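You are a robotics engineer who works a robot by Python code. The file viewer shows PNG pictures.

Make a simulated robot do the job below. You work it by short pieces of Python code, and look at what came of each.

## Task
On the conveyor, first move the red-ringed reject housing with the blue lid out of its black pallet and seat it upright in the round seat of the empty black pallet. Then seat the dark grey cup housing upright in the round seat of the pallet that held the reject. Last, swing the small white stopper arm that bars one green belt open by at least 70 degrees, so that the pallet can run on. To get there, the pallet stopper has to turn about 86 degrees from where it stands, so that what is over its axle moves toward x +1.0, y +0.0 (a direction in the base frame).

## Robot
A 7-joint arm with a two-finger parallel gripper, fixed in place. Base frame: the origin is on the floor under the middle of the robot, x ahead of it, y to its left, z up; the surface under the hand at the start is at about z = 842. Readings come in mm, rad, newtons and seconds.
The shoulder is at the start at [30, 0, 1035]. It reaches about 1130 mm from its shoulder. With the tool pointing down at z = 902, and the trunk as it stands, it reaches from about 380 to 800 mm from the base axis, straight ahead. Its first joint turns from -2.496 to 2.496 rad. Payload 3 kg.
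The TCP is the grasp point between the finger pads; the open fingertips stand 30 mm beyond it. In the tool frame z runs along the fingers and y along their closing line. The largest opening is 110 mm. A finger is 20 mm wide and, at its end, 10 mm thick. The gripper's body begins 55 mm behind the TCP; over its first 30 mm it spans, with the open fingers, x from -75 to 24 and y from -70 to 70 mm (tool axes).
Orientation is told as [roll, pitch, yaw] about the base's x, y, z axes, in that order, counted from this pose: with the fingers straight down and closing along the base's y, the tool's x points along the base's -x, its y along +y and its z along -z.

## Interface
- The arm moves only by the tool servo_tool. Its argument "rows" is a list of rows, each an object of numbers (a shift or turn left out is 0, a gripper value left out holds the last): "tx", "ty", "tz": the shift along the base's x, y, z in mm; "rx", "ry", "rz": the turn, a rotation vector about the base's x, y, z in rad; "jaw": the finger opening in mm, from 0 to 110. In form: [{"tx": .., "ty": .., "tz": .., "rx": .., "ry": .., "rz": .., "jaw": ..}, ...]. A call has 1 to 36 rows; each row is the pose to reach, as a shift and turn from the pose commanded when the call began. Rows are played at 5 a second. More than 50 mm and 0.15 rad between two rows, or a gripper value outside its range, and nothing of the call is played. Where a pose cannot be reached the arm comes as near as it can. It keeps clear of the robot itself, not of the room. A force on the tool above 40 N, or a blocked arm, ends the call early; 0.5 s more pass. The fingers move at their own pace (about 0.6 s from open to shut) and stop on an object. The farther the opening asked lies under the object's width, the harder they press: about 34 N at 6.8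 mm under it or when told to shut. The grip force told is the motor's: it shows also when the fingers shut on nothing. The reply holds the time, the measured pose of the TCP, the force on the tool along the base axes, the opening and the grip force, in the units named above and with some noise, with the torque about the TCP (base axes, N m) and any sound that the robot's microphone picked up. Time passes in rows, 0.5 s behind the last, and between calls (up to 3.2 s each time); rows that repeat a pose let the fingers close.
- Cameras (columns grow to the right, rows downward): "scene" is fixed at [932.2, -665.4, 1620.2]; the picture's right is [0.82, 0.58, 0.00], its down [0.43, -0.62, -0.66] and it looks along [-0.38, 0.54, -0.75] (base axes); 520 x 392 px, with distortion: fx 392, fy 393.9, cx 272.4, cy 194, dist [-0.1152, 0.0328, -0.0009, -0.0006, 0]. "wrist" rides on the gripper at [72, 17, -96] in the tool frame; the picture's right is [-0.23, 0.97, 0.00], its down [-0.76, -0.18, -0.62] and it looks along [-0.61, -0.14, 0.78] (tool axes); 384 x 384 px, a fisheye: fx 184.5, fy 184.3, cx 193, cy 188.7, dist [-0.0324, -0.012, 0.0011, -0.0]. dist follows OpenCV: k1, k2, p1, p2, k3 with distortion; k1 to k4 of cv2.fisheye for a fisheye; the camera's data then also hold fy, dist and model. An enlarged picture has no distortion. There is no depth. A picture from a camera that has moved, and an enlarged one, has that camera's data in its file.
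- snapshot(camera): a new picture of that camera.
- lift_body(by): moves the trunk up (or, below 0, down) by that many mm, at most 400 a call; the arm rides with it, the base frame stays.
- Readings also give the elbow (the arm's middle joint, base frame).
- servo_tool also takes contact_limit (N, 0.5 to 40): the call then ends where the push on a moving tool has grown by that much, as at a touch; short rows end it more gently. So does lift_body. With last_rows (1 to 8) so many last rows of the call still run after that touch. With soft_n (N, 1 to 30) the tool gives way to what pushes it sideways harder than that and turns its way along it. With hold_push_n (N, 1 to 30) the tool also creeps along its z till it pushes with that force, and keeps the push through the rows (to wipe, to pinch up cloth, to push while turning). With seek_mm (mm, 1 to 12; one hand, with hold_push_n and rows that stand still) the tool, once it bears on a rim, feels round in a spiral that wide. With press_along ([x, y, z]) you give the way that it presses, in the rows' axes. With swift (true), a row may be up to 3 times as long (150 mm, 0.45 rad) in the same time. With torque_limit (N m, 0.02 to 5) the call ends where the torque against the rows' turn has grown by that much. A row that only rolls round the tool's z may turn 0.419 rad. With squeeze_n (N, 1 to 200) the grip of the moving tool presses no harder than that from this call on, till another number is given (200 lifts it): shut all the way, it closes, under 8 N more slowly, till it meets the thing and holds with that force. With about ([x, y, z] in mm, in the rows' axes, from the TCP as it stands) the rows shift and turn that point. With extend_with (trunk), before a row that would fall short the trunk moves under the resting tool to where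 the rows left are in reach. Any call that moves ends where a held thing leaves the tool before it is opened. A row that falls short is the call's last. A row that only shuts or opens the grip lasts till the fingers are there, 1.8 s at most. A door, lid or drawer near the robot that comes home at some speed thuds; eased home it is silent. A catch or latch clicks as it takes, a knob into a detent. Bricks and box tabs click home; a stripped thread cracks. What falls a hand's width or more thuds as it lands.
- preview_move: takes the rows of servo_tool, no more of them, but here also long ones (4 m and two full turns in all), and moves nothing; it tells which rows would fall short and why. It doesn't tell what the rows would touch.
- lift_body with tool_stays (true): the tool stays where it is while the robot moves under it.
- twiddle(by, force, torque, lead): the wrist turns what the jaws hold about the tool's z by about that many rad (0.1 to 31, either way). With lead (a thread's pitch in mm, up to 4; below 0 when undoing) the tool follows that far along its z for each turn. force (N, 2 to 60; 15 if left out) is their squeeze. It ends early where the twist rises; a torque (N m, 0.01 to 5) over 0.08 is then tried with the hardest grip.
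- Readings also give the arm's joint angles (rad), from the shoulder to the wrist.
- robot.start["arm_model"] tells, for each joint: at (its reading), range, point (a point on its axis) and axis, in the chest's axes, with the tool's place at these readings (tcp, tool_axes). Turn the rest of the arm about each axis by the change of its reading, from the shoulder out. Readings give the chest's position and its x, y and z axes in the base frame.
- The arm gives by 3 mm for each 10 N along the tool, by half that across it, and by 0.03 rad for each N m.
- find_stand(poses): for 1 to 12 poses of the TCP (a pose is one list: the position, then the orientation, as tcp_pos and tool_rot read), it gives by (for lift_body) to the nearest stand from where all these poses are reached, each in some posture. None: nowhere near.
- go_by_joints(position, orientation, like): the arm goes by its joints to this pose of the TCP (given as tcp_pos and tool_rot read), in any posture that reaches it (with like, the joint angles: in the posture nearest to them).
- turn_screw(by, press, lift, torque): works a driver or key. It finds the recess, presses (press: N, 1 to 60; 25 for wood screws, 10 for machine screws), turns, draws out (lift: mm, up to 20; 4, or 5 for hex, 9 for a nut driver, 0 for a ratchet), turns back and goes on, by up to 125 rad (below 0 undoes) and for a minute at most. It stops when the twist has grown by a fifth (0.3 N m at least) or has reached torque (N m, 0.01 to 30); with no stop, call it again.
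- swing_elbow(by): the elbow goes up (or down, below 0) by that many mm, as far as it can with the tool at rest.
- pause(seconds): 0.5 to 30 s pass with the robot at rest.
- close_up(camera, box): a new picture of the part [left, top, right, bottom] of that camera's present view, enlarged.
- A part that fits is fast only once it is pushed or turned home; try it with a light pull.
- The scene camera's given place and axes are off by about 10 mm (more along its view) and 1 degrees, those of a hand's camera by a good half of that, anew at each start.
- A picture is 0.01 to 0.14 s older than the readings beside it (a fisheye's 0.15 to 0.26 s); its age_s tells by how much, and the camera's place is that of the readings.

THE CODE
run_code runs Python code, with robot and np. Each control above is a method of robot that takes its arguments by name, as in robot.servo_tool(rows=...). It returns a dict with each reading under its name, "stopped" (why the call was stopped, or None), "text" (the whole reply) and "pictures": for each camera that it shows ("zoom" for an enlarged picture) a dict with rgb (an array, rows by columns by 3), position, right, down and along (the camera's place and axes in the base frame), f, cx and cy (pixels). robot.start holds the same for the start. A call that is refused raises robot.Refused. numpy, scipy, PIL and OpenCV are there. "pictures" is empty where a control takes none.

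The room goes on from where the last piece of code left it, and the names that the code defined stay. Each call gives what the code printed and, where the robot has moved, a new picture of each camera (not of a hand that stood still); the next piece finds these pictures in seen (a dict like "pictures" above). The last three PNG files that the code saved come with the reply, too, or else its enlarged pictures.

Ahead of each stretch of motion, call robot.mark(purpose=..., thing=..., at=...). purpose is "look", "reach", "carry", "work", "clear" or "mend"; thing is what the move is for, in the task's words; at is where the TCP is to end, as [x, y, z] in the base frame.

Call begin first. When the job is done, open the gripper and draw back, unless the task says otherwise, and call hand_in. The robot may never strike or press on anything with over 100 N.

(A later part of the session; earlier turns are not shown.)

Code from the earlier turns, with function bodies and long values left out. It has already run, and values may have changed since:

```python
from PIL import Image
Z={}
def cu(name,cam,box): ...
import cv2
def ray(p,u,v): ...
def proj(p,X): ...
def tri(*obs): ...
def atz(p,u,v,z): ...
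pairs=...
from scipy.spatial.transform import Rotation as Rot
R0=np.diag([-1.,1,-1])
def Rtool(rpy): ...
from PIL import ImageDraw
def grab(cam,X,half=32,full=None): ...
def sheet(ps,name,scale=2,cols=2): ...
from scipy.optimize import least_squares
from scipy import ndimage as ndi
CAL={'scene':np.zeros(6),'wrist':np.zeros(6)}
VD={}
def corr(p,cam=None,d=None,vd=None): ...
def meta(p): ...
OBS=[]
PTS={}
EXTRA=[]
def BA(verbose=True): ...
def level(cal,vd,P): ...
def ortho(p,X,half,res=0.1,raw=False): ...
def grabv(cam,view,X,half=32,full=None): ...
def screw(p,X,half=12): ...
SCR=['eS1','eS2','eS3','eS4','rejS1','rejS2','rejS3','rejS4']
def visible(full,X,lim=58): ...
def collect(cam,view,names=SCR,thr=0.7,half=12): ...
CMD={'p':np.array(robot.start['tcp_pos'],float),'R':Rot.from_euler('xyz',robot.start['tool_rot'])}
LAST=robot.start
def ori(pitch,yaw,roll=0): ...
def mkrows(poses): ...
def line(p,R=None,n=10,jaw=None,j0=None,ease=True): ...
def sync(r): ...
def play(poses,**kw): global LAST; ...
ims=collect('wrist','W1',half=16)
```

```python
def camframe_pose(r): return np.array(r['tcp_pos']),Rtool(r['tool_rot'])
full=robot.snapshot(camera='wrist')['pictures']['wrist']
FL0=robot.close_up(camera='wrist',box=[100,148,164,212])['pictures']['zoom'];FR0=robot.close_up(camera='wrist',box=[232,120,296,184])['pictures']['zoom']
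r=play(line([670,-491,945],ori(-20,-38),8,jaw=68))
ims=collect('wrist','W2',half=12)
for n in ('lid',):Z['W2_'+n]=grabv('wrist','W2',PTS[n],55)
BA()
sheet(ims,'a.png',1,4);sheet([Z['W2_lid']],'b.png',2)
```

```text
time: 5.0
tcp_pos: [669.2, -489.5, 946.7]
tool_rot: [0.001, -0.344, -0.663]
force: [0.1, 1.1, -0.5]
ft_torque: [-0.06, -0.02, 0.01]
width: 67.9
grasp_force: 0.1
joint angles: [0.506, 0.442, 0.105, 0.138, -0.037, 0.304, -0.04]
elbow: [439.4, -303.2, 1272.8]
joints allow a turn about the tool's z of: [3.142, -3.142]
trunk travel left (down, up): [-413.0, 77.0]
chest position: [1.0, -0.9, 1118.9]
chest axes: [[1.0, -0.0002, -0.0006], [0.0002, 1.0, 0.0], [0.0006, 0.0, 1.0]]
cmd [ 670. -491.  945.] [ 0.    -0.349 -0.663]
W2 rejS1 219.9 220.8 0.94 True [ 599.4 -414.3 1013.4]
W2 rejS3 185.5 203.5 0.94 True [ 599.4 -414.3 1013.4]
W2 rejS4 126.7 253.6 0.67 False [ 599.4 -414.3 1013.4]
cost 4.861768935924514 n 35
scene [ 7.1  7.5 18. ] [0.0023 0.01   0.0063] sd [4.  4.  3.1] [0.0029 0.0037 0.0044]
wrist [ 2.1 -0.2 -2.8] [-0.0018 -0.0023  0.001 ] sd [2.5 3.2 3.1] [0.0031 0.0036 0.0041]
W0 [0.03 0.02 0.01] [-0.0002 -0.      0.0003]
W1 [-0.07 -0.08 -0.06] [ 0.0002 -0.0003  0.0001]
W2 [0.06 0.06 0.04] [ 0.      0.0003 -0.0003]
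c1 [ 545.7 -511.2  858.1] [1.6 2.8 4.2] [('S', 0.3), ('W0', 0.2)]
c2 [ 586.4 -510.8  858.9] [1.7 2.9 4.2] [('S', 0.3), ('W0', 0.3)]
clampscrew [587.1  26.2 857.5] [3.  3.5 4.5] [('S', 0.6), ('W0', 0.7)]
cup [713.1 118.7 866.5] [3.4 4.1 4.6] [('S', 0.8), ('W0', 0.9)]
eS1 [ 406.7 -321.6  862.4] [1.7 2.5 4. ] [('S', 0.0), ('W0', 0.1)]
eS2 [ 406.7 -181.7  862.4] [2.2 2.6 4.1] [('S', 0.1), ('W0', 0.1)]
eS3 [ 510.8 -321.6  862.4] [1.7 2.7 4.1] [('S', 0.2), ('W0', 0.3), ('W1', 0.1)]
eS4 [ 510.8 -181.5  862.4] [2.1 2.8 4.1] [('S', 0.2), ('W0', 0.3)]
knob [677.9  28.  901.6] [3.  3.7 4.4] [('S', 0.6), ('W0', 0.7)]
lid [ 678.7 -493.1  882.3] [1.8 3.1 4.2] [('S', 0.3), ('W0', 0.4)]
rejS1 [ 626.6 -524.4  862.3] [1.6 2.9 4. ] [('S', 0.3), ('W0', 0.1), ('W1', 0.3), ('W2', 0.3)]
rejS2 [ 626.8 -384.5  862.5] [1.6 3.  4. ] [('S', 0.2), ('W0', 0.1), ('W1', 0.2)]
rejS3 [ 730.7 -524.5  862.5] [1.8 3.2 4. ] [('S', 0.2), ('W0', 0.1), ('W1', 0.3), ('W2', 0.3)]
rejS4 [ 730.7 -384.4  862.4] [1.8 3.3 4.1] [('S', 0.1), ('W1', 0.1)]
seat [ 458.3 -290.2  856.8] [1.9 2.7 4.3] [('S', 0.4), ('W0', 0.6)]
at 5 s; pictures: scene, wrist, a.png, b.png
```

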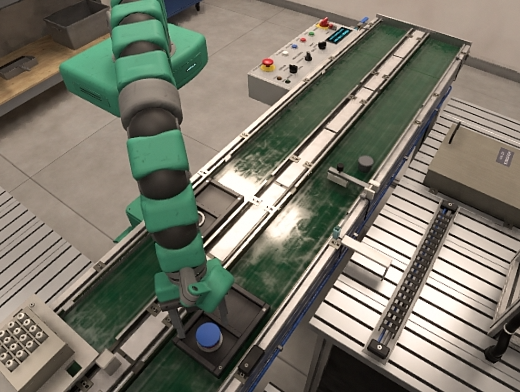

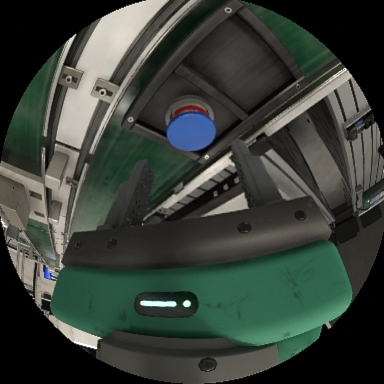

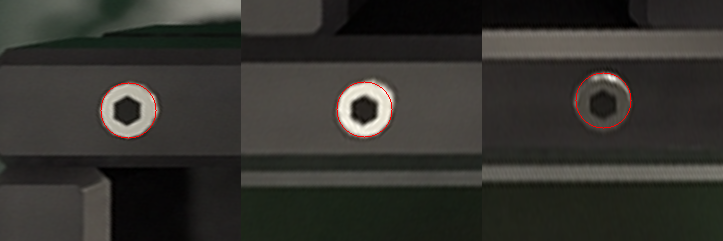

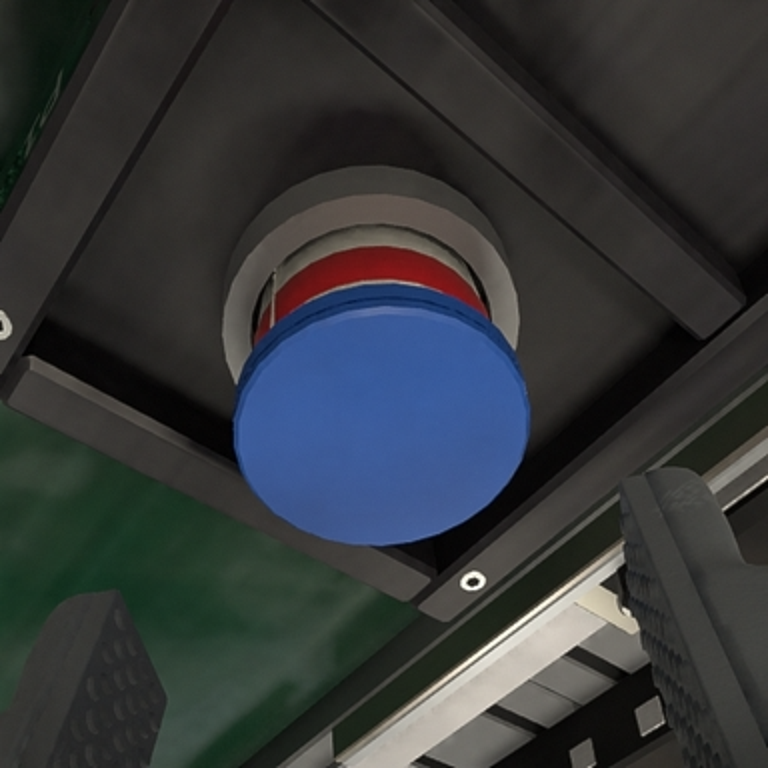

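```python
FL1=robot.close_up(camera='wrist',box=[112,146,176,210])['pictures']['zoom'];FR1=robot.close_up(camera='wrist',box=[212,126,276,190])['pictures']['zoom']
W1p=(np.array([613.1,-322.7,1057.7]),Rtool([0.004,-0.17,-0.332]));W2p=camframe_pose(LAST)
for p in (FL0,FR0):p['cam']='wrist';p['view']='none'
for p in (FL1,FR1):p['cam']='wrist';p['view']='none'
for p,(t,R) in ((Z['w_fL'],camframe_pose(robot.start)),(FL0,W1p),(FL1,W2p)):
    print(np.round(R.T@(p['position']-t),2),np.round(R.T@np.stack([p['right'],p['down'],p['along']],1),4).T)
def overlay(p,curves,scale=2,raw=False):
    im=Image.fromarray(np.uint8(p['rgb']));im=im.resize((int(im.width*scale),int(im.height*scale)),Image.BICUBIC);d=ImageDraw.Draw(im)
    for c,col in curves:
        uv=(proj(p if raw else corr(p),c)+0.5)*scale-0.5
        d.line([tuple(x) for x in uv],fill=col,width=1)
    return np.array(im)
def bright(p,g=0.6):
    q=dict(p);q['rgb']=np.uint8(255*(np.array(p['rgb'])/255.)**g);return q
def fingerlines(t,R,w,s):
    L=np.array([[10,s*w/2,0],[10,s*w/2,30],[-10,s*w/2,30],[-10,s*w/2,0]]);L2=np.array([[10,s*w/2,30],[10,s*(w/2+10),30],[10,s*(w/2+10),10]])
    return [(t+L@R.T,'red'),(t+L2@R.T,'yellow')]
ims=[overlay(bright(p),fingerlines(t,R,w,s),1.5) for p,(t,R),w,s in ((FL0,W1p,109.8,-1),(FR0,W1p,109.8,1),(FL1,W2p,67.9,-1),(FR1,W2p,67.9,1))]
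sheet(ims,'a.png',1,2)
```

```text
[ 71.22  16.33 -96.69] [[-2.268e-01  9.739e-01 -2.000e-04]
 [-7.632e-01 -1.780e-01 -6.212e-01]
 [-6.050e-01 -1.408e-01  7.837e-01]]
[ 73.48  15.38 -96.36] [[-0.227   0.9739  0.0026]
 [-0.7625 -0.176  -0.6227]
 [-0.6059 -0.1433  0.7825]]
[ 72.87  16.4  -96.94] [[-2.277e-01  9.737e-01 -1.000e-04]
 [-7.624e-01 -1.783e-01 -6.222e-01]
 [-6.058e-01 -1.417e-01  7.828e-01]]
at 5 s; pictures: a.png
```

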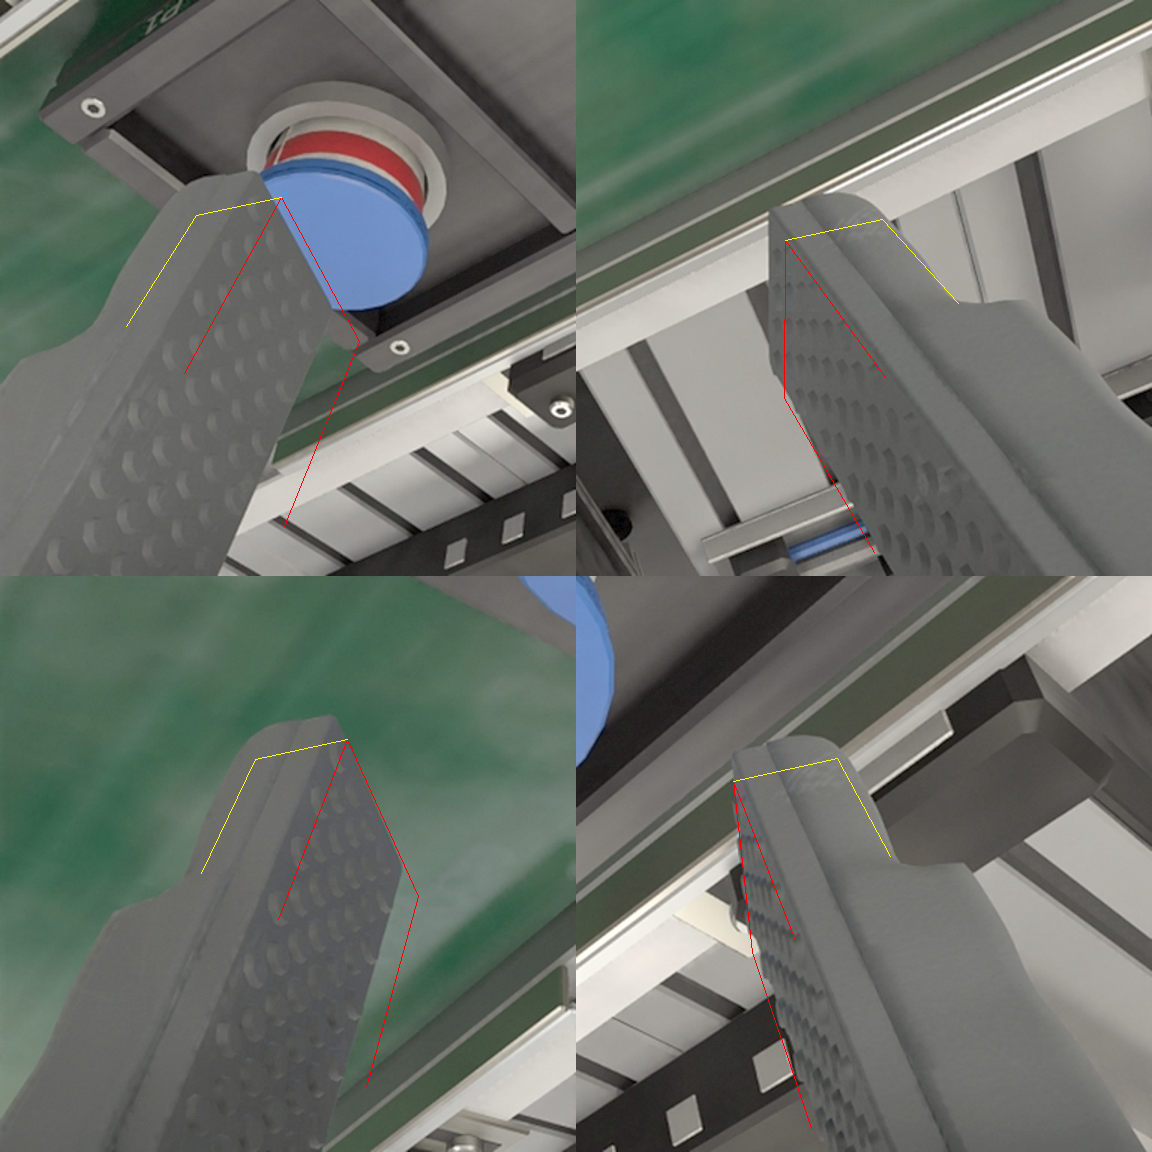

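```python
CP=np.array([72.2,16.8,-96.3]);_az=np.arctan2(0.2273,0.9738);_el=np.arcsin(0.6220)
CB=np.stack([[-np.sin(_az),np.cos(_az),0],[-np.cos(_el)*np.cos(_az),-np.cos(_el)*np.sin(_az),-np.sin(_el)],[-np.sin(_el)*np.cos(_az),-np.sin(_el)*np.sin(_az),np.cos(_el)]],1)
def toolpose(p):
    B=np.stack([p['right'],p['down'],p['along']],1);U,_,Vt=np.linalg.svd(B);R=U@Vt@CB.T
    return np.array(p['position'])-R@CP,R
def intool(p):
    q=dict(p);q['position']=CP;q['right'],q['down'],q['along']=CB.T;q['cam']='wrist';q['view']='none';return q
FO=[(FL0,[10,-54.95,30],259,173),(FL0,[-10,-54.95,30],333,315),(FR0,[10,54.95,30],193,208),(FR0,[-10,54.95,30],194,366),
    (FL1,[10,-34,30],335,138),(FL1,[-10,-34,30],405,292),(FR1,[10,34,30],157,175),(FR1,[-10,34,30],172,346)]
FO=[(meta(intool(p)),X,(u+.5)/1.5-.5,(v+.5)/1.5-.5) for p,X,u,v in FO]
def fing(cal,vd,P):
    return np.concatenate([(proj(corr(p,d=cal['wrist']),X)[0]-[u,v])/2.0 for p,X,u,v in FO])
EXTRA[:]=[level,fing]
BA();print(np.round(fing(CAL,VD,PTS)*2,1))
for p in (Z['w_fL'],FL0,FL1):
    t,R=toolpose(p);print(np.round(t,1),np.round(Rot.from_matrix(R@R0).as_euler('xyz'),4))
ims=[overlay(bright(intool(p)),fingerlines(np.zeros(3),np.eye(3),w,s),1.5) for p,w,s in ((FL0,109.9,-1),(FR0,109.9,1),(FL1,68,-1),(FR1,68,1))]
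sheet(ims,'a.png',1,2)
```

```text
cost 12.554015226519438 n 51
scene [ 7.1  8.2 15.2] [0.0022 0.0118 0.0097] sd [2.4 2.6 1.9] [0.0028 0.0027 0.0024]
wrist [ 2.7  2.2 -2.1] [-0.0028 -0.0053  0.0031] sd [0.3 0.4 0.4] [0.0025 0.0016 0.002 ]
W0 [-0.04  0.06 -0.01] [-0.0003 -0.0003  0.0002]
W1 [-0.08 -0.08 -0.09] [ 0.0002 -0.0003  0.0001]
W2 [ 0.1  -0.02  0.05] [ 0.0002  0.0004 -0.0003]
c1 [ 547.1 -512.1  859.8] [0.8 1.1 1.5] [('S', 0.2), ('W0', 0.2)]
c2 [ 587.7 -511.8  860.6] [0.8 1.  1.5] [('S', 0.3), ('W0', 0.3)]
clampscrew [590.4  25.2 858.7] [1.3 1.2 2. ] [('S', 0.5), ('W0', 0.5)]
cup [716.8 117.3 867.5] [1.6 1.5 2. ] [('S', 0.9), ('W0', 1.1)]
eS1 [ 408.7 -321.9  864. ] [0.7 0.7 0.9] [('S', 0.1), ('W0', 0.1)]
eS2 [ 409.3 -182.   864. ] [0.8 0.7 0.9] [('S', 0.1), ('W0', 0.1)]
eS3 [ 512.8 -322.3  864. ] [0.6 0.5 0.9] [('S', 0.2), ('W0', 0.3), ('W1', 0.0)]
eS4 [ 513.3 -182.2  864. ] [0.8 0.5 0.9] [('S', 0.3), ('W0', 0.3)]
knob [681.2  26.8 902.7] [1.4 1.2 1.7] [('S', 0.4), ('W0', 0.5)]
lid [ 680.2 -494.5  884. ] [0.9 0.9 1.5] [('S', 0.3), ('W0', 0.3)]
rejS1 [ 627.9 -525.6  863.9] [0.5 0.8 0.9] [('S', 0.2), ('W0', 0.2), ('W1', 0.3), ('W2', 0.3)]
rejS2 [ 628.6 -385.6  864. ] [0.5 0.5 0.9] [('S', 0.2), ('W0', 0.2), ('W1', 0.2)]
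rejS3 [ 732.  -526.1  864.1] [0.7 0.8 0.9] [('S', 0.2), ('W0', 0.0), ('W1', 0.3), ('W2', 0.3)]
rejS4 [ 732.6 -386.   864. ] [0.8 0.5 0.9] [('S', 0.1), ('W1', 0.1)]
seat [ 460.4 -290.7  858.3] [1.  1.  1.7] [('S', 0.4), ('W0', 0.5)]
[-2.1 -2.8  2.8  0.5 -0.  -1.9  0.3  1.2  0.4 -1.2  1.9  3.1 -2.9 -0.7
  0.4  2.5]
[ 541.3 -152.1 1178.7] [-0.0005  0.     -0.0006]
[ 611.4 -323.9 1057.6] [ 0.0012 -0.1702 -0.3316]
[ 668.3 -489.3  947.1] [ 0.0011 -0.3442 -0.6635]
at 5 s; pictures: a.png
```

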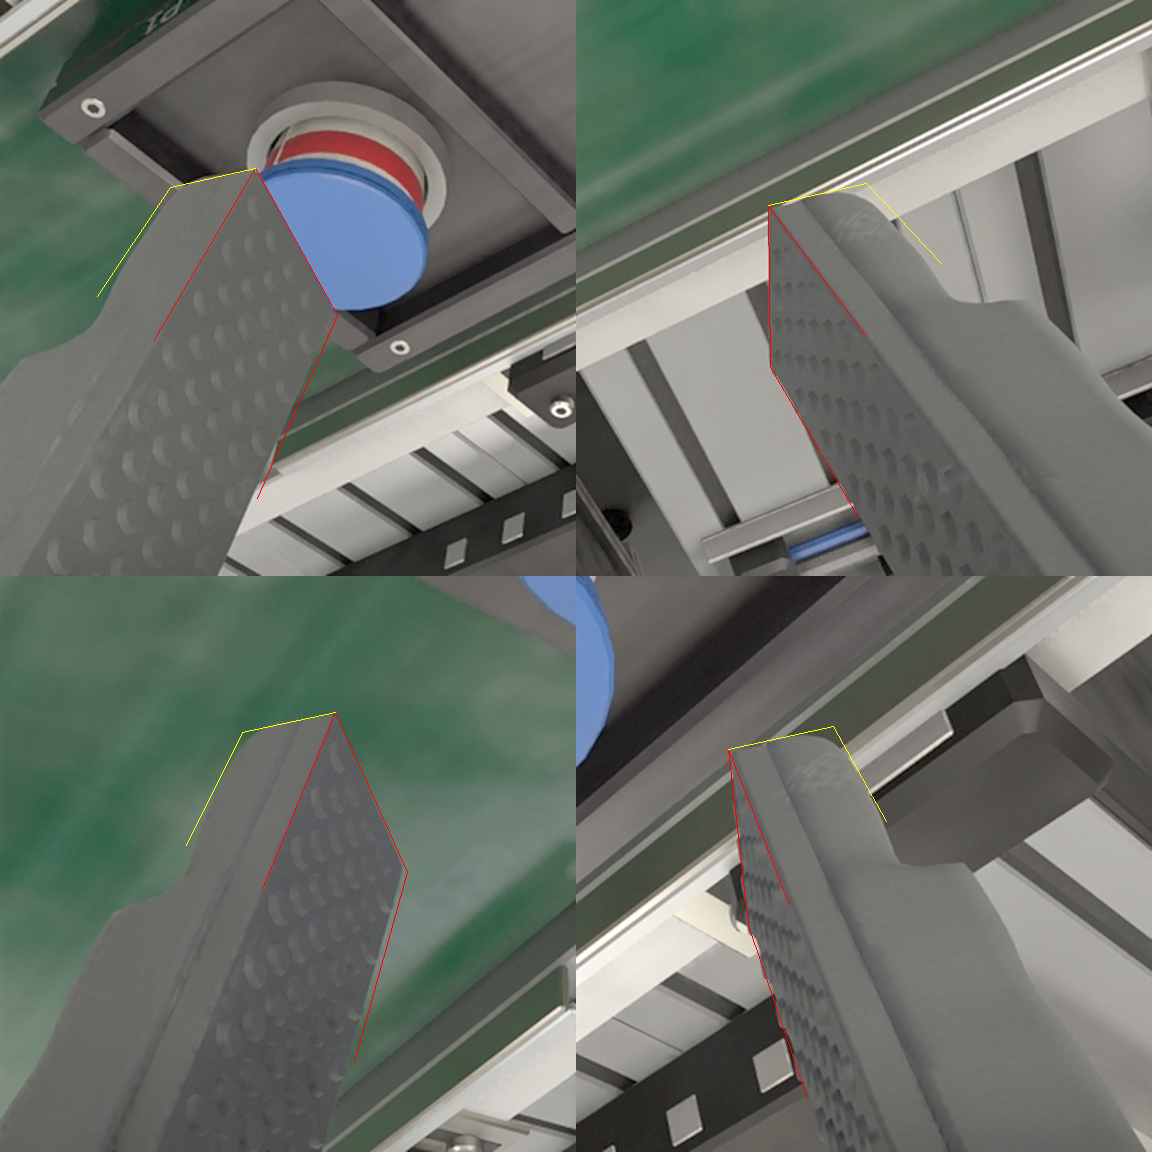

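```python
def circ(c,r,n=90):
    a=np.linspace(0,2*np.pi,n);return np.array(c,float)+r*np.stack([np.cos(a),np.sin(a),0*a],1)
def edges(p,c,r,w=2.0,sign=-1,chan=None,n=72,amask=None):
    q=corr(p);img=np.array(p['rgb'],np.float32);img=img.mean(2) if chan is None else chan(img);out=[]
    rs=np.arange(r-w,r+w,0.05)
    for a in np.linspace(0,2*np.pi,n,endpoint=False):
        if amask and not amask(a):continue
        P=np.array(c,float)+rs[:,None]*np.array([np.cos(a),np.sin(a),0]);uv=proj(q,P)
        if uv.min()<1 or uv[:,0].max()>img.shape[1]-2 or uv[:,1].max()>img.shape[0]-2:continue
        v=ndi.map_coordinates(img,[uv[:,1],uv[:,0]],order=1);g=sign*ndi.gaussian_filter1d(v,3,order=1,mode='nearest');i=g.argmax()
        if 3<i<len(rs)-4:out.append((*uv[i],g[i]))
    out=np.array(out);return out[out[:,2]>0.3*np.median(out[:,2])][:,:2]
def fitcirc(ps,c,r,fixz=False,fixr=False,**kw):
    c=np.array(c,float)
    for it in range(2):
        rays=[[ray(corr(p),u,v) for u,v in edges(p,c,r,**kw)] for p in ps]
        O=np.array([o for R in rays for o,d in R]);D=np.array([d for R in rays for o,d in R]);z0=c[2];r0=r
        def f(x):
            P=O+D*((x[2]-O[:,2])/D[:,2])[:,None];return np.r_[np.hypot(P[:,0]-x[0],P[:,1]-x[1])-x[3],(x[2]-z0)*(1000 if fixz else 0),(x[3]-r0)*(1000 if fixr else 0)]
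        s=least_squares(f,np.r_[c,r],loss='soft_l1',f_scale=0.1);s=least_squares(f,s.x,loss='cauchy',f_scale=0.15);c=s.x[:3];r=s.x[3]
    print('circle',np.round(c,2),'dia',round(2*r,2),'med',round(float(np.median(abs(s.fun))),3),len(O));return c,r
blue=lambda im:im[...,2]-im[...,0]
cs,rs_=fitcirc([Z['S_seat'],Z['W0_seat']],PTS['seat'],25.5)
ci,ri=fitcirc([Z['S_seat'],Z['W0_seat']],PTS['seat'],20.5,sign=1)
cl,rl=fitcirc([Z['S_lid'],Z['W0_lid'],Z['W2_lid']],PTS['lid'],23,chan=lambda im:im[...,2],w=1.5)
cc,rc=fitcirc([Z['S_cup'],Z['W0_cup']],PTS['cup'],20.5,w=1.5,chan=lambda im:im[...,0]+im[...,2])
SEAT_E=(cs+ci)/2
off=np.mean([PTS['rejS%d'%i]-PTS['eS%d'%i] for i in (1,2,3,4)],0);SEAT_R=SEAT_E+off;print(off,SEAT_E,SEAT_R)
cv=[(circ(cl,rl),'yellow'),(circ(SEAT_R,rs_),'lime'),(circ(SEAT_R,ri),'lime'),(circ(SEAT_R-[0,0,8],rs_),'red'),(circ(cl-[0,0,5],rl),'red')]
sheet([overlay(bright(Z['W2_lid']),cv),overlay(bright(Z['S_lid']),cv)],'a.png',1)
cv=[(circ(cc,rc),'yellow'),(circ(cc-[0,0,30],19),'red')]
sheet([overlay(bright(Z['W0_cup']),cv),overlay(bright(Z['S_cup']),cv)],'b.png',1)
```

```text
circle [ 460.95 -291.05  859.8 ] dia 49.98 med 0.053 144
circle [ 460.94 -291.05  859.82] dia 40.71 med 0.05 144
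circle [ 680.08 -494.86  884.6 ] dia 46.38 med 0.091 216
circle [717.27 116.51 867.61] dia 42.17 med 0.226 144
[ 2.19233118e+02 -2.03742255e+02  3.49065473e-02] [ 460.94483927 -291.04754849  859.81375802] [ 680.17795695 -494.78980369  859.84866457]
at 5 s; pictures: none, as the robot has not moved
```

View /workdir/runs/start0/a.png

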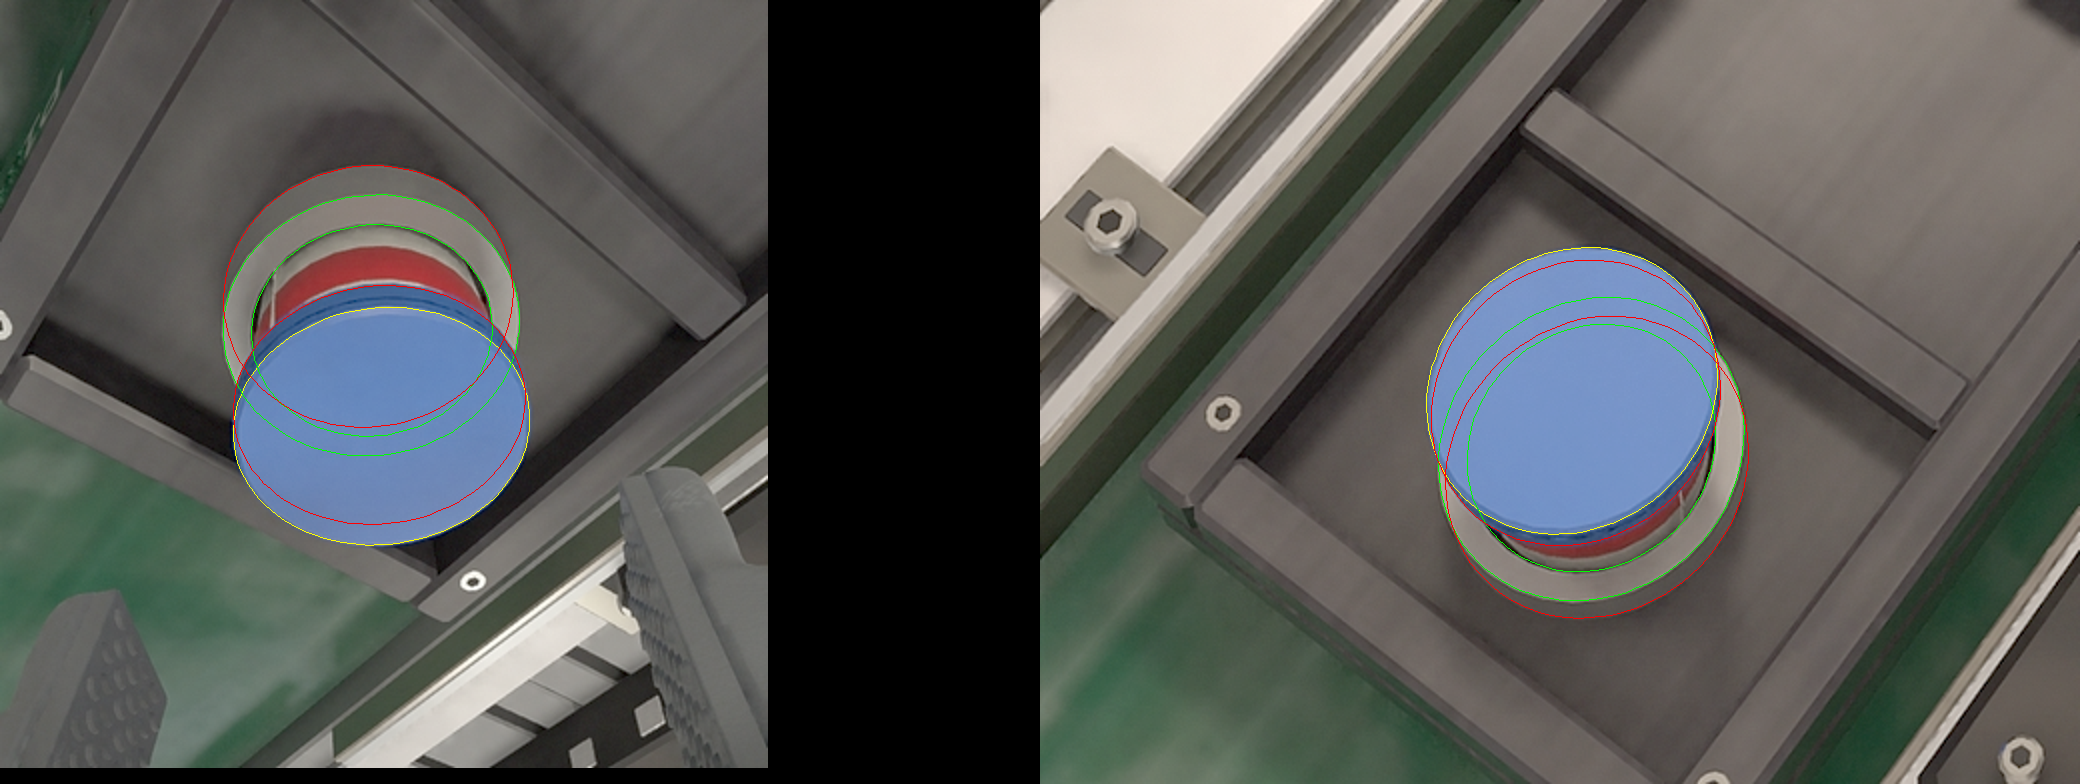

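View /workdir/runs/start0/b.png

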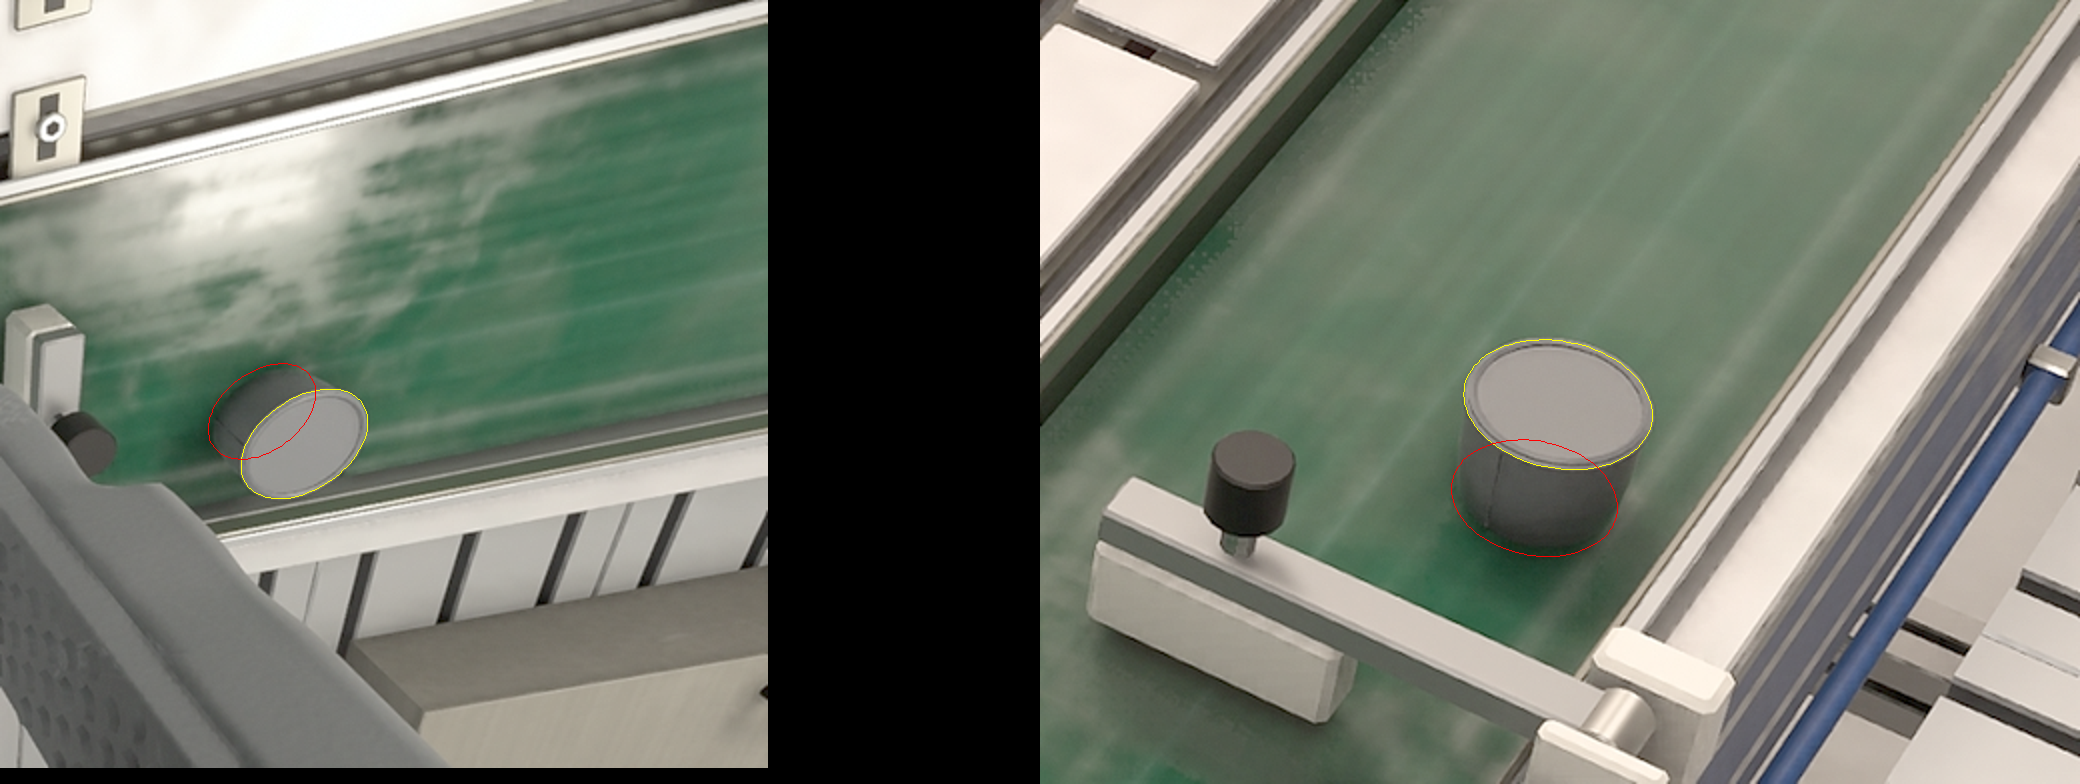

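```python
def actual():
    p=robot.snapshot(camera='wrist')['pictures']['wrist'];t,R=toolpose(p)
    print('actual',np.round(t,2),np.round(Rot.from_matrix(R@R0).as_euler('xyz'),4),'err',np.round(t-CMD['p'],2));return t,R
Rg=ori(-20,-38);zt=(Rg.as_matrix()@R0)[:,2]
LIDC=np.array([680.1,-494.85,882.3]);G=LIDC-19.5*zt;print(G)
r=play(line(G-np.array([-0.8,1.3,2.2]),Rg,5))
t,R=actual();print('lid in tool',R.T@(LIDC-t))
```

```text
[ 674.84444676 -490.74391179  900.62400611]
time: 6.4
tcp_pos: [676.9, -490.9, 898.5]
tool_rot: [0.001, -0.345, -0.665]
force: [0.3, 0.4, 0.1]
ft_torque: [0.01, -0.03, 0.01]
width: 67.9
grasp_force: 0.0
joint angles: [0.501, 0.476, 0.105, 0.122, -0.012, 0.291, -0.045]
elbow: [445.9, -303.6, 1231.0]
joints allow a turn about the tool's z of: [3.142, -3.142]
trunk travel left (down, up): [-413.0, 77.0]
chest position: [1.1, -0.8, 1118.9]
chest axes: [[1.0, -0.0002, -0.0007], [0.0002, 1.0, 0.0], [0.0007, 0.0, 1.0]]
cmd [ 675.6 -492.   898.4] [ 0.    -0.349 -0.663]
actual [ 676.16 -490.67  898.95] [ 0.0014 -0.3468 -0.6644] err [0.52 1.37 0.52]
lid in tool [ 0.31767268 -0.88847339 17.58666045]
at 6 s; pictures: scene, wrist
```

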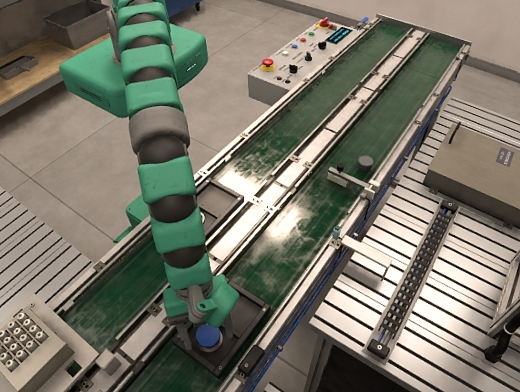

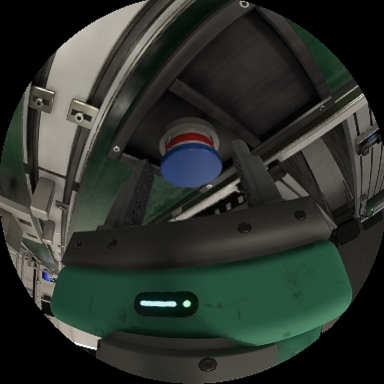

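```python
ims=collect('wrist','W3',half=8)
r=play([(CMD['p'],Rg,0)],squeeze_n=25)
tG,RG=actual()
Z['W4_lid']=grabv('wrist','W4',PTS['lid'],60)
cl2,rl2=fitcirc([Z['W4_lid']],cl,rl,fixz=True,chan=lambda im:im[...,2],w=1.5)
cv=[(circ(cl2,rl2),'yellow'),(circ(SEAT_R,rs_),'lime'),(circ(SEAT_R,ri),'lime'),(circ(SEAT_R-[0,0,8],rs_),'red')]
sheet([overlay(bright(Z['W4_lid']),cv)],'c1.png',1)
```

```text
W3 rejS1 240.4 216.4 0.9 True [ 607.2 -415.5  965. ]
W3 rejS3 196.7 196.6 0.9 True [ 607.2 -415.5  965. ]
W3 rejS4 138.9 321.2 0.64 False [ 607.2 -415.5  965. ]
time: 8.0
tcp_pos: [676.4, -490.7, 898.2]
tool_rot: [-0.001, -0.34, -0.662]
force: [0.0, 0.5, -0.3]
mean force: [0.09, -0.18, -0.12]
ft_torque: [-0.01, -0.02, -0.02]
width: 45.3
grasp_force: 20.5
joint angles: [0.501, 0.476, 0.105, 0.122, -0.014, 0.293, -0.044]
elbow: [445.9, -303.6, 1231.0]
joints allow a turn about the tool's z of: [3.142, -3.142]
trunk travel left (down, up): [-413.0, 77.0]
chest position: [1.1, -0.9, 1118.9]
chest axes: [[1.0, -0.0001, -0.0007], [0.0001, 1.0, 0.0001], [0.0007, -0.0001, 1.0]]
cmd [ 675.6 -492.   898.4] [ 0.    -0.349 -0.663]
actual [ 675.36 -489.5   897.75] [ 2.000e-04 -3.446e-01 -6.619e-01] err [-0.29  2.54 -0.67]
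circle [ 679.6  -493.22  884.6 ] dia 46.14 med 0.123 72
at 8 s; pictures: scene, wrist, c1.png
```

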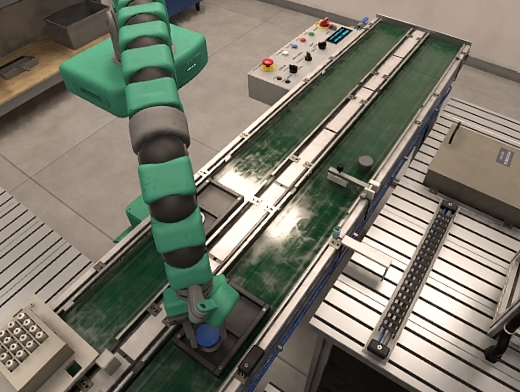

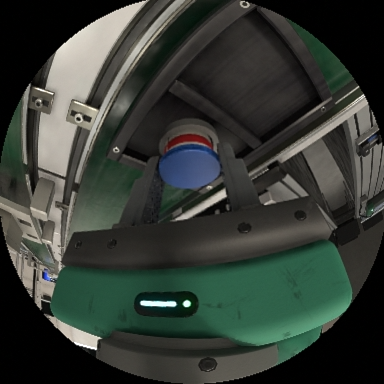

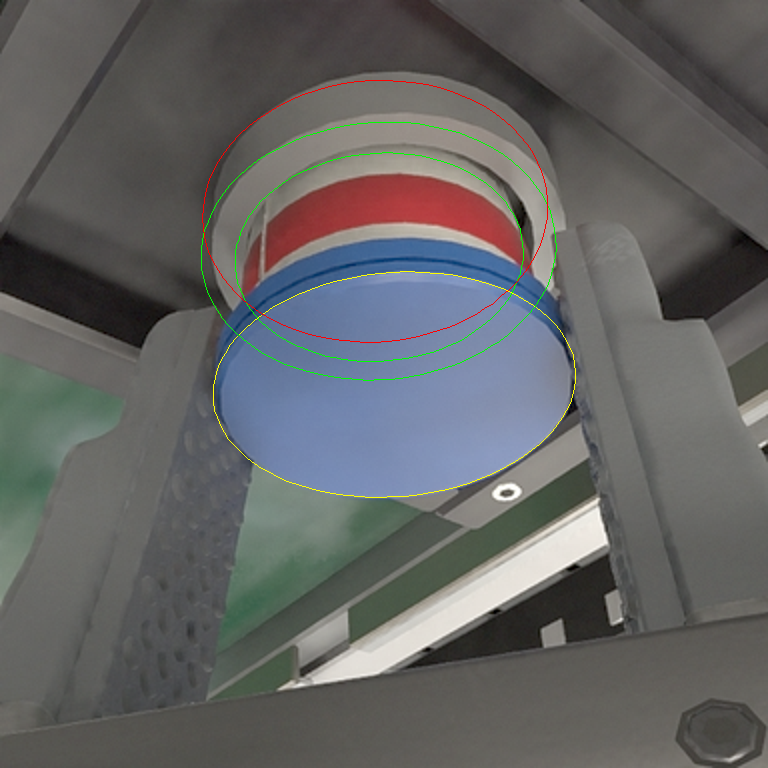

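```python
def check(cam,view,names=SCR,half=8):
    full=robot.snapshot(camera=cam)['pictures'][cam];out={}
    for n in names:
        if not visible(full,PTS[n]):continue
        p=grabv(cam,view,PTS[n],32,full);u,v,s,im=screw(p,PTS[n],half)
        d=atz(corr(p),u,v,PTS[n][2])-PTS[n]
        print(view,n,round(s,2),np.round(d[:2],2))
        if s>0.7:out[n]=d
    return out
check('scene','S');check('wrist','W4')
for o in OBS:
    if o[1]['view']=='W3':print(o[0],np.round(atz(corr(o[1]),o[2],o[3],PTS[o[0]][2])-PTS[o[0]],2))
```

```text
S eS1 0.19 [ 3.8 -4. ]
S eS2 0.96 [ 0.1 -0.1]
S eS3 0.26 [-0.5  0.6]
S eS4 0.96 [ 0.1 -0. ]
S rejS1 0.95 [ 0. -0.]
S rejS2 0.42 [ 1.  -2.9]
S rejS3 0.92 [ 0. -0.]
S rejS4 0.96 [ 0. -0.]
W4 rejS1 0.9 [0.8 2.4]
W4 rejS3 0.91 [-0.2  2.6]
W4 rejS4 0.64 [-1.   1.2]
rejS1 [1.7 1.5 0. ]
rejS3 [1.  1.3 0. ]
at 8 s; pictures: 126_zoom.png, 127_zoom.png, 128_zoom.png
```

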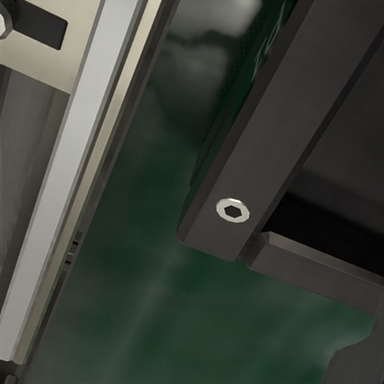

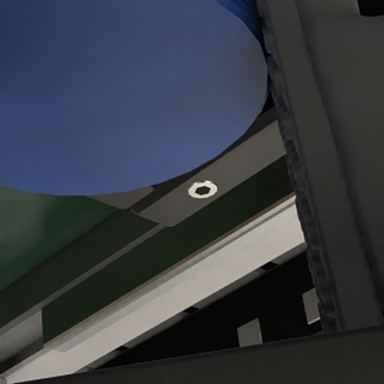

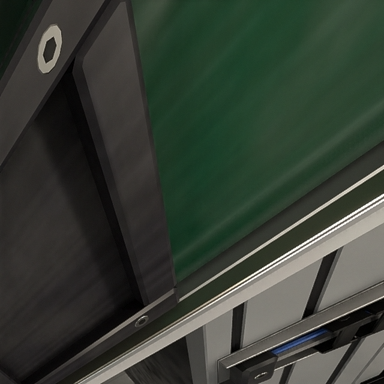

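```python
import inspect
VS=np.array([.75,.75,.75,.0015,.0015,.0015])
def BA(verbose=True,show=None):
    names=sorted({o[0] for o in OBS});views=sorted({o[1]['view'] for o in OBS if o[1]['cam']=='wrist'})
    x0=np.concatenate([CAL['scene'],CAL['wrist']]+[VD.get(v,np.zeros(6)) for v in views]+[PTS[n] for n in names])
    def un(x):
        return {'scene':x[:6],'wrist':x[6:12]},{v:x[12+6*i:18+6*i] for i,v in enumerate(views)},{n:x[12+6*len(views)+3*i:][:3] for i,n in enumerate(names)}
    Bs=[]
    for n,p,u,v,s in OBS:
        B=np.stack([p['right'],p['down'],p['along']],1);U,_,Vt=np.linalg.svd(B);Bs.append(U@Vt)
    Bs=np.array(Bs);Ps=np.array([o[1]['position'] for o in OBS]);F=np.array([o[1]['f'] for o in OBS]);C=np.array([[o[1]['cx'],o[1]['cy']] for o in OBS]);UV=np.array([o[2:4] for o in OBS]);S=np.array([o[4] for o in OBS])
    def res(x):
        cal,vd,P=un(x)
        D=np.array([cal[o[1]['cam']]+vd.get(o[1]['view'],0) for o in OBS]);X=np.array([P[o[0]] for o in OBS])
        c=np.einsum('nij,ni->nj',Bs,X-Ps)-D[:,:3]
        c=Rot.from_rotvec(D[:,3:]).inv().apply(c)
        r=[((c[:,:2]/c[:,2:]*F[:,None]+C-UV)/S[:,None]).ravel()]
        r.append(cal['scene']/np.array([8,8,14,.015,.015,.015]));r.append(cal['wrist']/np.array([4,4,6,.008,.008,.008]))
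        for v in views:r.append(vd[v]/VS)
        for f in EXTRA:r.append(np.atleast_1d(f(cal,vd,P)))
        return np.concatenate(r)
    s=least_squares(res,x0,x_scale='jac')
    cal,vd,P=un(s.x);CAL.update(cal);VD.update(vd);PTS.update(P)
    sd=np.sqrt(np.diag(np.linalg.pinv(s.jac.T@s.jac)));cs,_,Ps_=un(sd)
    if verbose:
        print('cost',round(s.cost,1),'n',len(s.fun)-len(x0))
        for c in cal:print(c,np.round(cal[c][:3],1),np.round(cal[c][3:],4))
        for v in vd:print(v,np.round(vd[v][:3],2),np.round(vd[v][3:],4))
        rr=s.fun[:2*len(OBS)].reshape(-1,2)*S[:,None]
        for n in (show or names):print(n,np.round(P[n],1),np.round(Ps_[n],1),[(o[1]['view'],round(float(np.linalg.norm(e)),1)) for o,e in zip(OBS,rr) if o[0]==n])
def pframe(pre):
    P=[PTS[pre+str(i)] for i in (1,2,3,4)];o=np.mean(P,0);y=P[1]+P[3]-P[0]-P[2];y[2]=0;y/=np.linalg.norm(y);return o,np.stack([np.cross(y,[0,0,1]),y,[0,0,1]],1)
o_,B_=pframe('eS');SEAT_LOC=B_.T@(SEAT_E-o_);print('seat in pallet',SEAT_LOC)
def seat(pre):
    o,B=pframe(pre);return o+B@SEAT_LOC
def visible(full,X,lim=63):
    d=np.array(X)-full['position'];return np.degrees(np.arccos(d@full['along']/np.linalg.norm(d)))<lim
ims=collect('wrist','W4',thr=0.6,half=8)
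BA(show=SCR)
SEAT_E,SEAT_R=seat('eS'),seat('rejS');print(SEAT_E,SEAT_R)
def truepose(p):
    q=corr(p,d=np.zeros(6));return toolpose(q)
tG,RG=truepose(Z['W4_lid']);print(tG,Rot.from_matrix(RG@R0).as_euler('xyz'))
cl2,rl2=fitcirc([Z['W4_lid']],SEAT_R+[0.5,0.5,24.8],rl,fixz=True,chan=lambda im:im[...,2],w=1.5)
LID_T=RG.T@(cl2-tG);UP_T=RG.T@[0,0,1];print(LID_T,UP_T)
cv=[(circ(cl2,rl2),'yellow'),(circ(SEAT_R,rs_),'lime'),(circ(SEAT_R,ri),'lime'),(circ(SEAT_R-[0,0,8],rs_),'red')]
sheet([overlay(bright(Z['W4_lid']),cv)],'c2.png',1);sheet(ims,'c3.png',1,4)
```

```text
seat in pallet [  0.06881205 -38.92968568  -4.16708263]
W4 rejS1 232.1 210.5 0.9 True [ 606.4 -414.5  964. ]
W4 rejS3 202.6 189.7 0.91 True [ 606.4 -414.5  964. ]
W4 rejS4 141.2 320.7 0.64 True [ 606.4 -414.5  964. ]
cost 15.6 n 61
scene [ 7.9  8.3 15. ] [0.0024 0.0112 0.007 ]
wrist [ 2.2  2.2 -2.1] [-0.0024 -0.0024  0.003 ]
W0 [-0.06  0.12 -0.2 ] [-0.0005 -0.0004 -0.0001]
W1 [ 0.2  -0.31  0.03] [-0.0001  0.0001 -0.0001]
W2 [ 0.95 -0.4   0.46] [ 0.0005  0.0009 -0.0003]
W3 [-0.64 -0.07 -0.62] [ 0.0004 -0.0002 -0.0006]
W4 [-0.45  0.67  0.27] [-0.0003 -0.0007  0.0009]
eS1 [ 409.  -322.   863.3] [0.7 0.8 0.8] [('S', 0.0), ('W0', 0.0)]
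eS2 [ 409.3 -181.9  863.3] [0.9 0.8 0.8] [('S', 0.0), ('W0', 0.0)]
eS3 [ 513.2 -322.   863.3] [0.6 0.6 0.8] [('S', 0.1), ('W0', 0.3), ('W1', 0.2)]
eS4 [ 513.4 -181.9  863.4] [0.8 0.7 0.8] [('S', 0.2), ('W0', 0.3)]
rejS1 [ 628.9 -525.3  863.2] [0.5 0.7 0.8] [('S', 0.3), ('W0', 0.1), ('W1', 0.2), ('W2', 0.2), ('W3', 0.2), ('W4', 0.1)]
rejS2 [ 629.2 -385.2  863.4] [0.5 0.5 0.8] [('S', 0.1), ('W0', 0.1), ('W1', 0.1)]
rejS3 [ 733.1 -525.5  863.5] [0.7 0.7 0.8] [('S', 0.2), ('W0', 0.2), ('W1', 0.4), ('W2', 0.3), ('W3', 0.2), ('W4', 0.1)]
rejS4 [ 733.3 -385.3  863.3] [0.7 0.5 0.8] [('S', 0.1), ('W1', 0.3), ('W4', 0.5)]
[ 461.22586494 -290.87207482  859.17257379] [ 681.10504658 -494.23193049  859.17830733]
[ 675.30656095 -490.32588492  898.15963633] [ 5.52700262e-04 -3.44908735e-01 -6.63122107e-01]
circle [ 680.42 -495.08  883.98] dia 46.73 med 0.117 72
[-1.75568016 -0.60830689 15.69921379] [-3.38110789e-01  5.20149680e-04 -9.41106170e-01]
at 8 s; pictures: c2.png, c3.png
```

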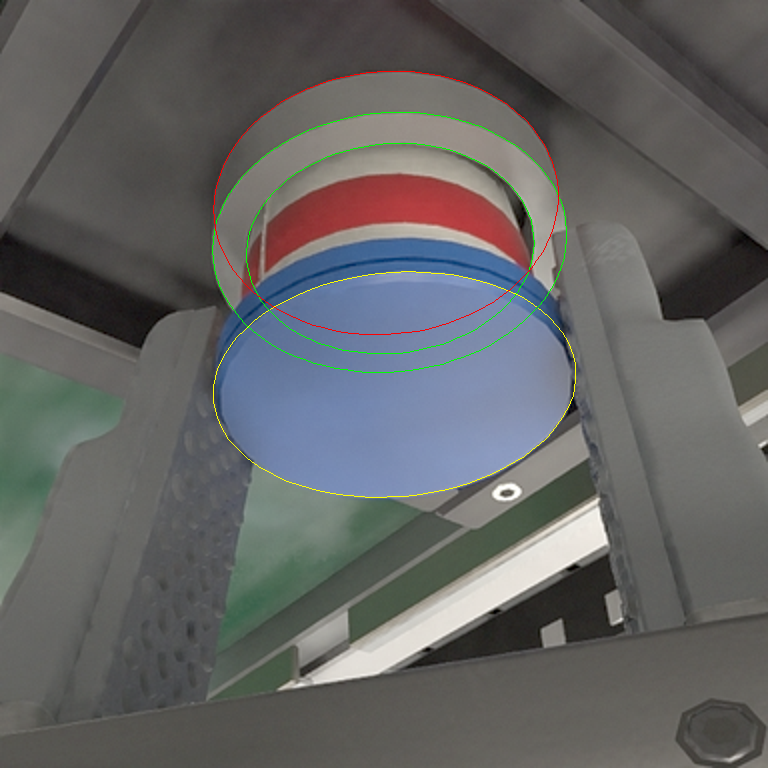

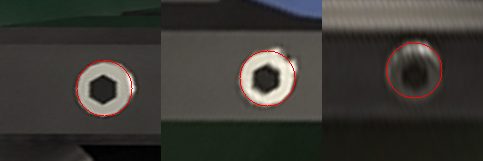

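```python
def arch(p1,ztop,R1=None,n=16,up=15,down=15,jaw=None):
    p0=CMD['p'].copy();p1=np.array(p1,float);R1=R1 if R1 is not None else CMD['R']
    a=p0+[0,0,up];b=p1+[0,0,down];t=np.linspace(0,1,300)[:,None]
    c1=np.r_[a[:2],0];c2=np.r_[b[:2],0];h=(ztop-(a[2]+b[2])/8)/0.75;c1[2]=max(h,a[2]);c2[2]=max(h,b[2])
    bez=(1-t)**3*a+3*(1-t)**2*t*c1+3*(1-t)*t**2*c2+t**3*b
    P=np.vstack([p0,bez,p1]);L=np.r_[0,np.cumsum(np.linalg.norm(np.diff(P,axis=0),axis=1))]
    rv=(R1*CMD['R'].inv()).as_rotvec();out=[]
    for i in range(1,n+1):
        u=i/n;s=(0.3*u+0.7*(3*u*u-2*u**3))*L[-1];p=np.array([np.interp(s,L,P[:,k]) for k in range(3)])
        f=np.linalg.norm((p-p0)[:2])/np.linalg.norm((p1-p0)[:2])
        out.append((p,Rot.from_rotvec(rv*f)*CMD['R'],jaw))
    print('max step',max(np.linalg.norm(x[0]-y[0]) for x,y in zip(out,out[1:])))
    return out
CMD_G=CMD['p'].copy()
PL=CMD_G+(SEAT_E-SEAT_R)+[0.7,0.85,0]
path=arch(PL+[0,0,14],960,n=16,up=18,down=8)
pv=robot.preview_move(rows=mkrows(path+[(PL,Rg,None)]))['text'];print(pv)
if pv.startswith('every row is in reach'):
    robot.mark(purpose='carry',thing='red-ringed reject housing',at=[float(x) for x in PL])
    r=play(path)
    ims=collect('wrist','W5',thr=0.6,half=8)
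    Z['W5_lid']=grabv('wrist','W5',SEAT_E+[0,0,25],60)
    BA(show=SCR)
    SEAT_E,SEAT_R=seat('eS'),seat('rejS')
    t,R=truepose(Z['W5_lid']);lid=t+R@LID_T;up=R@UP_T;bot=lid-up*32.8
    print('tcp',t,'lid',lid,'up',up,'bottom',bot,'seat',SEAT_E)
    cv=[(circ(lid,rl2),'yellow'),(circ(SEAT_E,rs_),'lime'),(circ(SEAT_E,ri),'lime'),(circ(bot,19),'red')]
    sheet([overlay(bright(Z['W5_lid']),cv)],'c4.png',1);sheet(ims,'c5.png',1,4)
```

```text
max step 29.66080110486335
every row is in reach
time: 11.6
tcp_pos: [456.3, -285.8, 914.6]
tool_rot: [-0.001, -0.346, -0.66]
force: [0.3, -0.8, -0.8]
ft_torque: [0.0, 0.01, -0.01]
width: 45.3
grasp_force: 20.1
joint angles: [0.59, 0.236, -0.042, 0.555, -0.129, -0.044, 0.269]
elbow: [348.5, -193.3, 1369.7]
joints allow a turn about the tool's z of: [4.712, -4.887]
trunk travel left (down, up): [-413.0, 77.0]
chest position: [0.9, -0.8, 1118.9]
chest axes: [[1.0, 0.0, -0.0006], [0.0, 1.0, 0.0], [0.0006, 0.0, 1.0]]
cmd [ 456.5 -287.8  912.4] [ 0.    -0.349 -0.663]
W5 eS1 232.9 216.3 0.93 True [ 386.9 -211.2  980.7]
W5 eS2 62.8 58.1 0.93 True [ 386.9 -211.2  980.7]
W5 eS3 201.9 211.5 0.21 False [ 386.9 -211.2  980.7]
W5 eS4 120.2 249.2 0.75 True [ 386.9 -211.2  980.7]
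W5 rejS1 193.4 181.0 0.25 False [ 386.9 -211.2  980.7]
W5 rejS2 182.8 179.8 0.31 False [ 386.9 -211.2  980.7]
W5 rejS3 181.1 173.4 0.31 False [ 386.9 -211.2  980.7]
W5 rejS4 160.5 176.3 0.43 False [ 386.9 -211.2  980.7]
cost 20.5 n 67
scene [ 8.1  7.7 14.6] [0.0011 0.0112 0.0068]
wrist [ 2.2  2.3 -2.1] [-0.0019 -0.0023  0.0031]
W0 [-0.09 -0.01  0.14] [-0.0007 -0.0004 -0.0002]
W1 [ 0.21 -0.4   0.28] [-0.      0.0002 -0.0001]
W2 [ 0.96 -0.61  0.72] [ 0.0007  0.0009 -0.0003]
W3 [-0.62 -0.39 -0.31] [ 0.0006 -0.0003 -0.0005]
W4 [-0.45  0.32  0.65] [-0.0002 -0.0008  0.0009]
W5 [-0.09  1.25 -1.43] [-0.0003  0.      0.0001]
eS1 [ 409.1 -322.   862.5] [0.5 0.6 0.7] [('S', 0.3), ('W0', 0.2), ('W5', 0.2)]
eS2 [ 409.3 -182.   862.5] [0.6 0.6 0.7] [('S', 0.1), ('W0', 0.2), ('W5', 0.1)]
eS3 [ 513.2 -322.2  862.5] [0.5 0.5 0.7] [('S', 0.2), ('W0', 0.4), ('W1', 0.4)]
eS4 [ 513.5 -182.   862.5] [0.6 0.5 0.7] [('S', 0.4), ('W0', 0.1), ('W5', 0.3)]
rejS1 [ 629.  -525.6  862.5] [0.5 0.7 0.7] [('S', 0.2), ('W0', 0.1), ('W1', 0.3), ('W2', 0.3), ('W3', 0.2), ('W4', 0.1)]
rejS2 [ 629.4 -385.3  862.7] [0.5 0.5 0.7] [('S', 0.2), ('W0', 0.0), ('W1', 0.2)]
rejS3 [ 733.4 -525.8  862.8] [0.7 0.7 0.6] [('S', 0.2), ('W0', 0.3), ('W1', 0.5), ('W2', 0.3), ('W3', 0.2), ('W4', 0.1)]
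rejS4 [ 733.6 -385.4  862.6] [0.7 0.5 0.7] [('S', 0.0), ('W1', 0.4), ('W4', 0.5)]
tcp [ 455.49468377 -286.13768701  916.66892197] lid [ 460.65234836 -290.92962793  902.51429156] up [-0.00275957  0.00262279  0.99999275] bottom [ 460.7428621  -291.01565535  869.71452927] seat [ 461.29267484 -290.98537938  858.33482737]
at 12 s; pictures: scene, wrist, c4.png, c5.png
```

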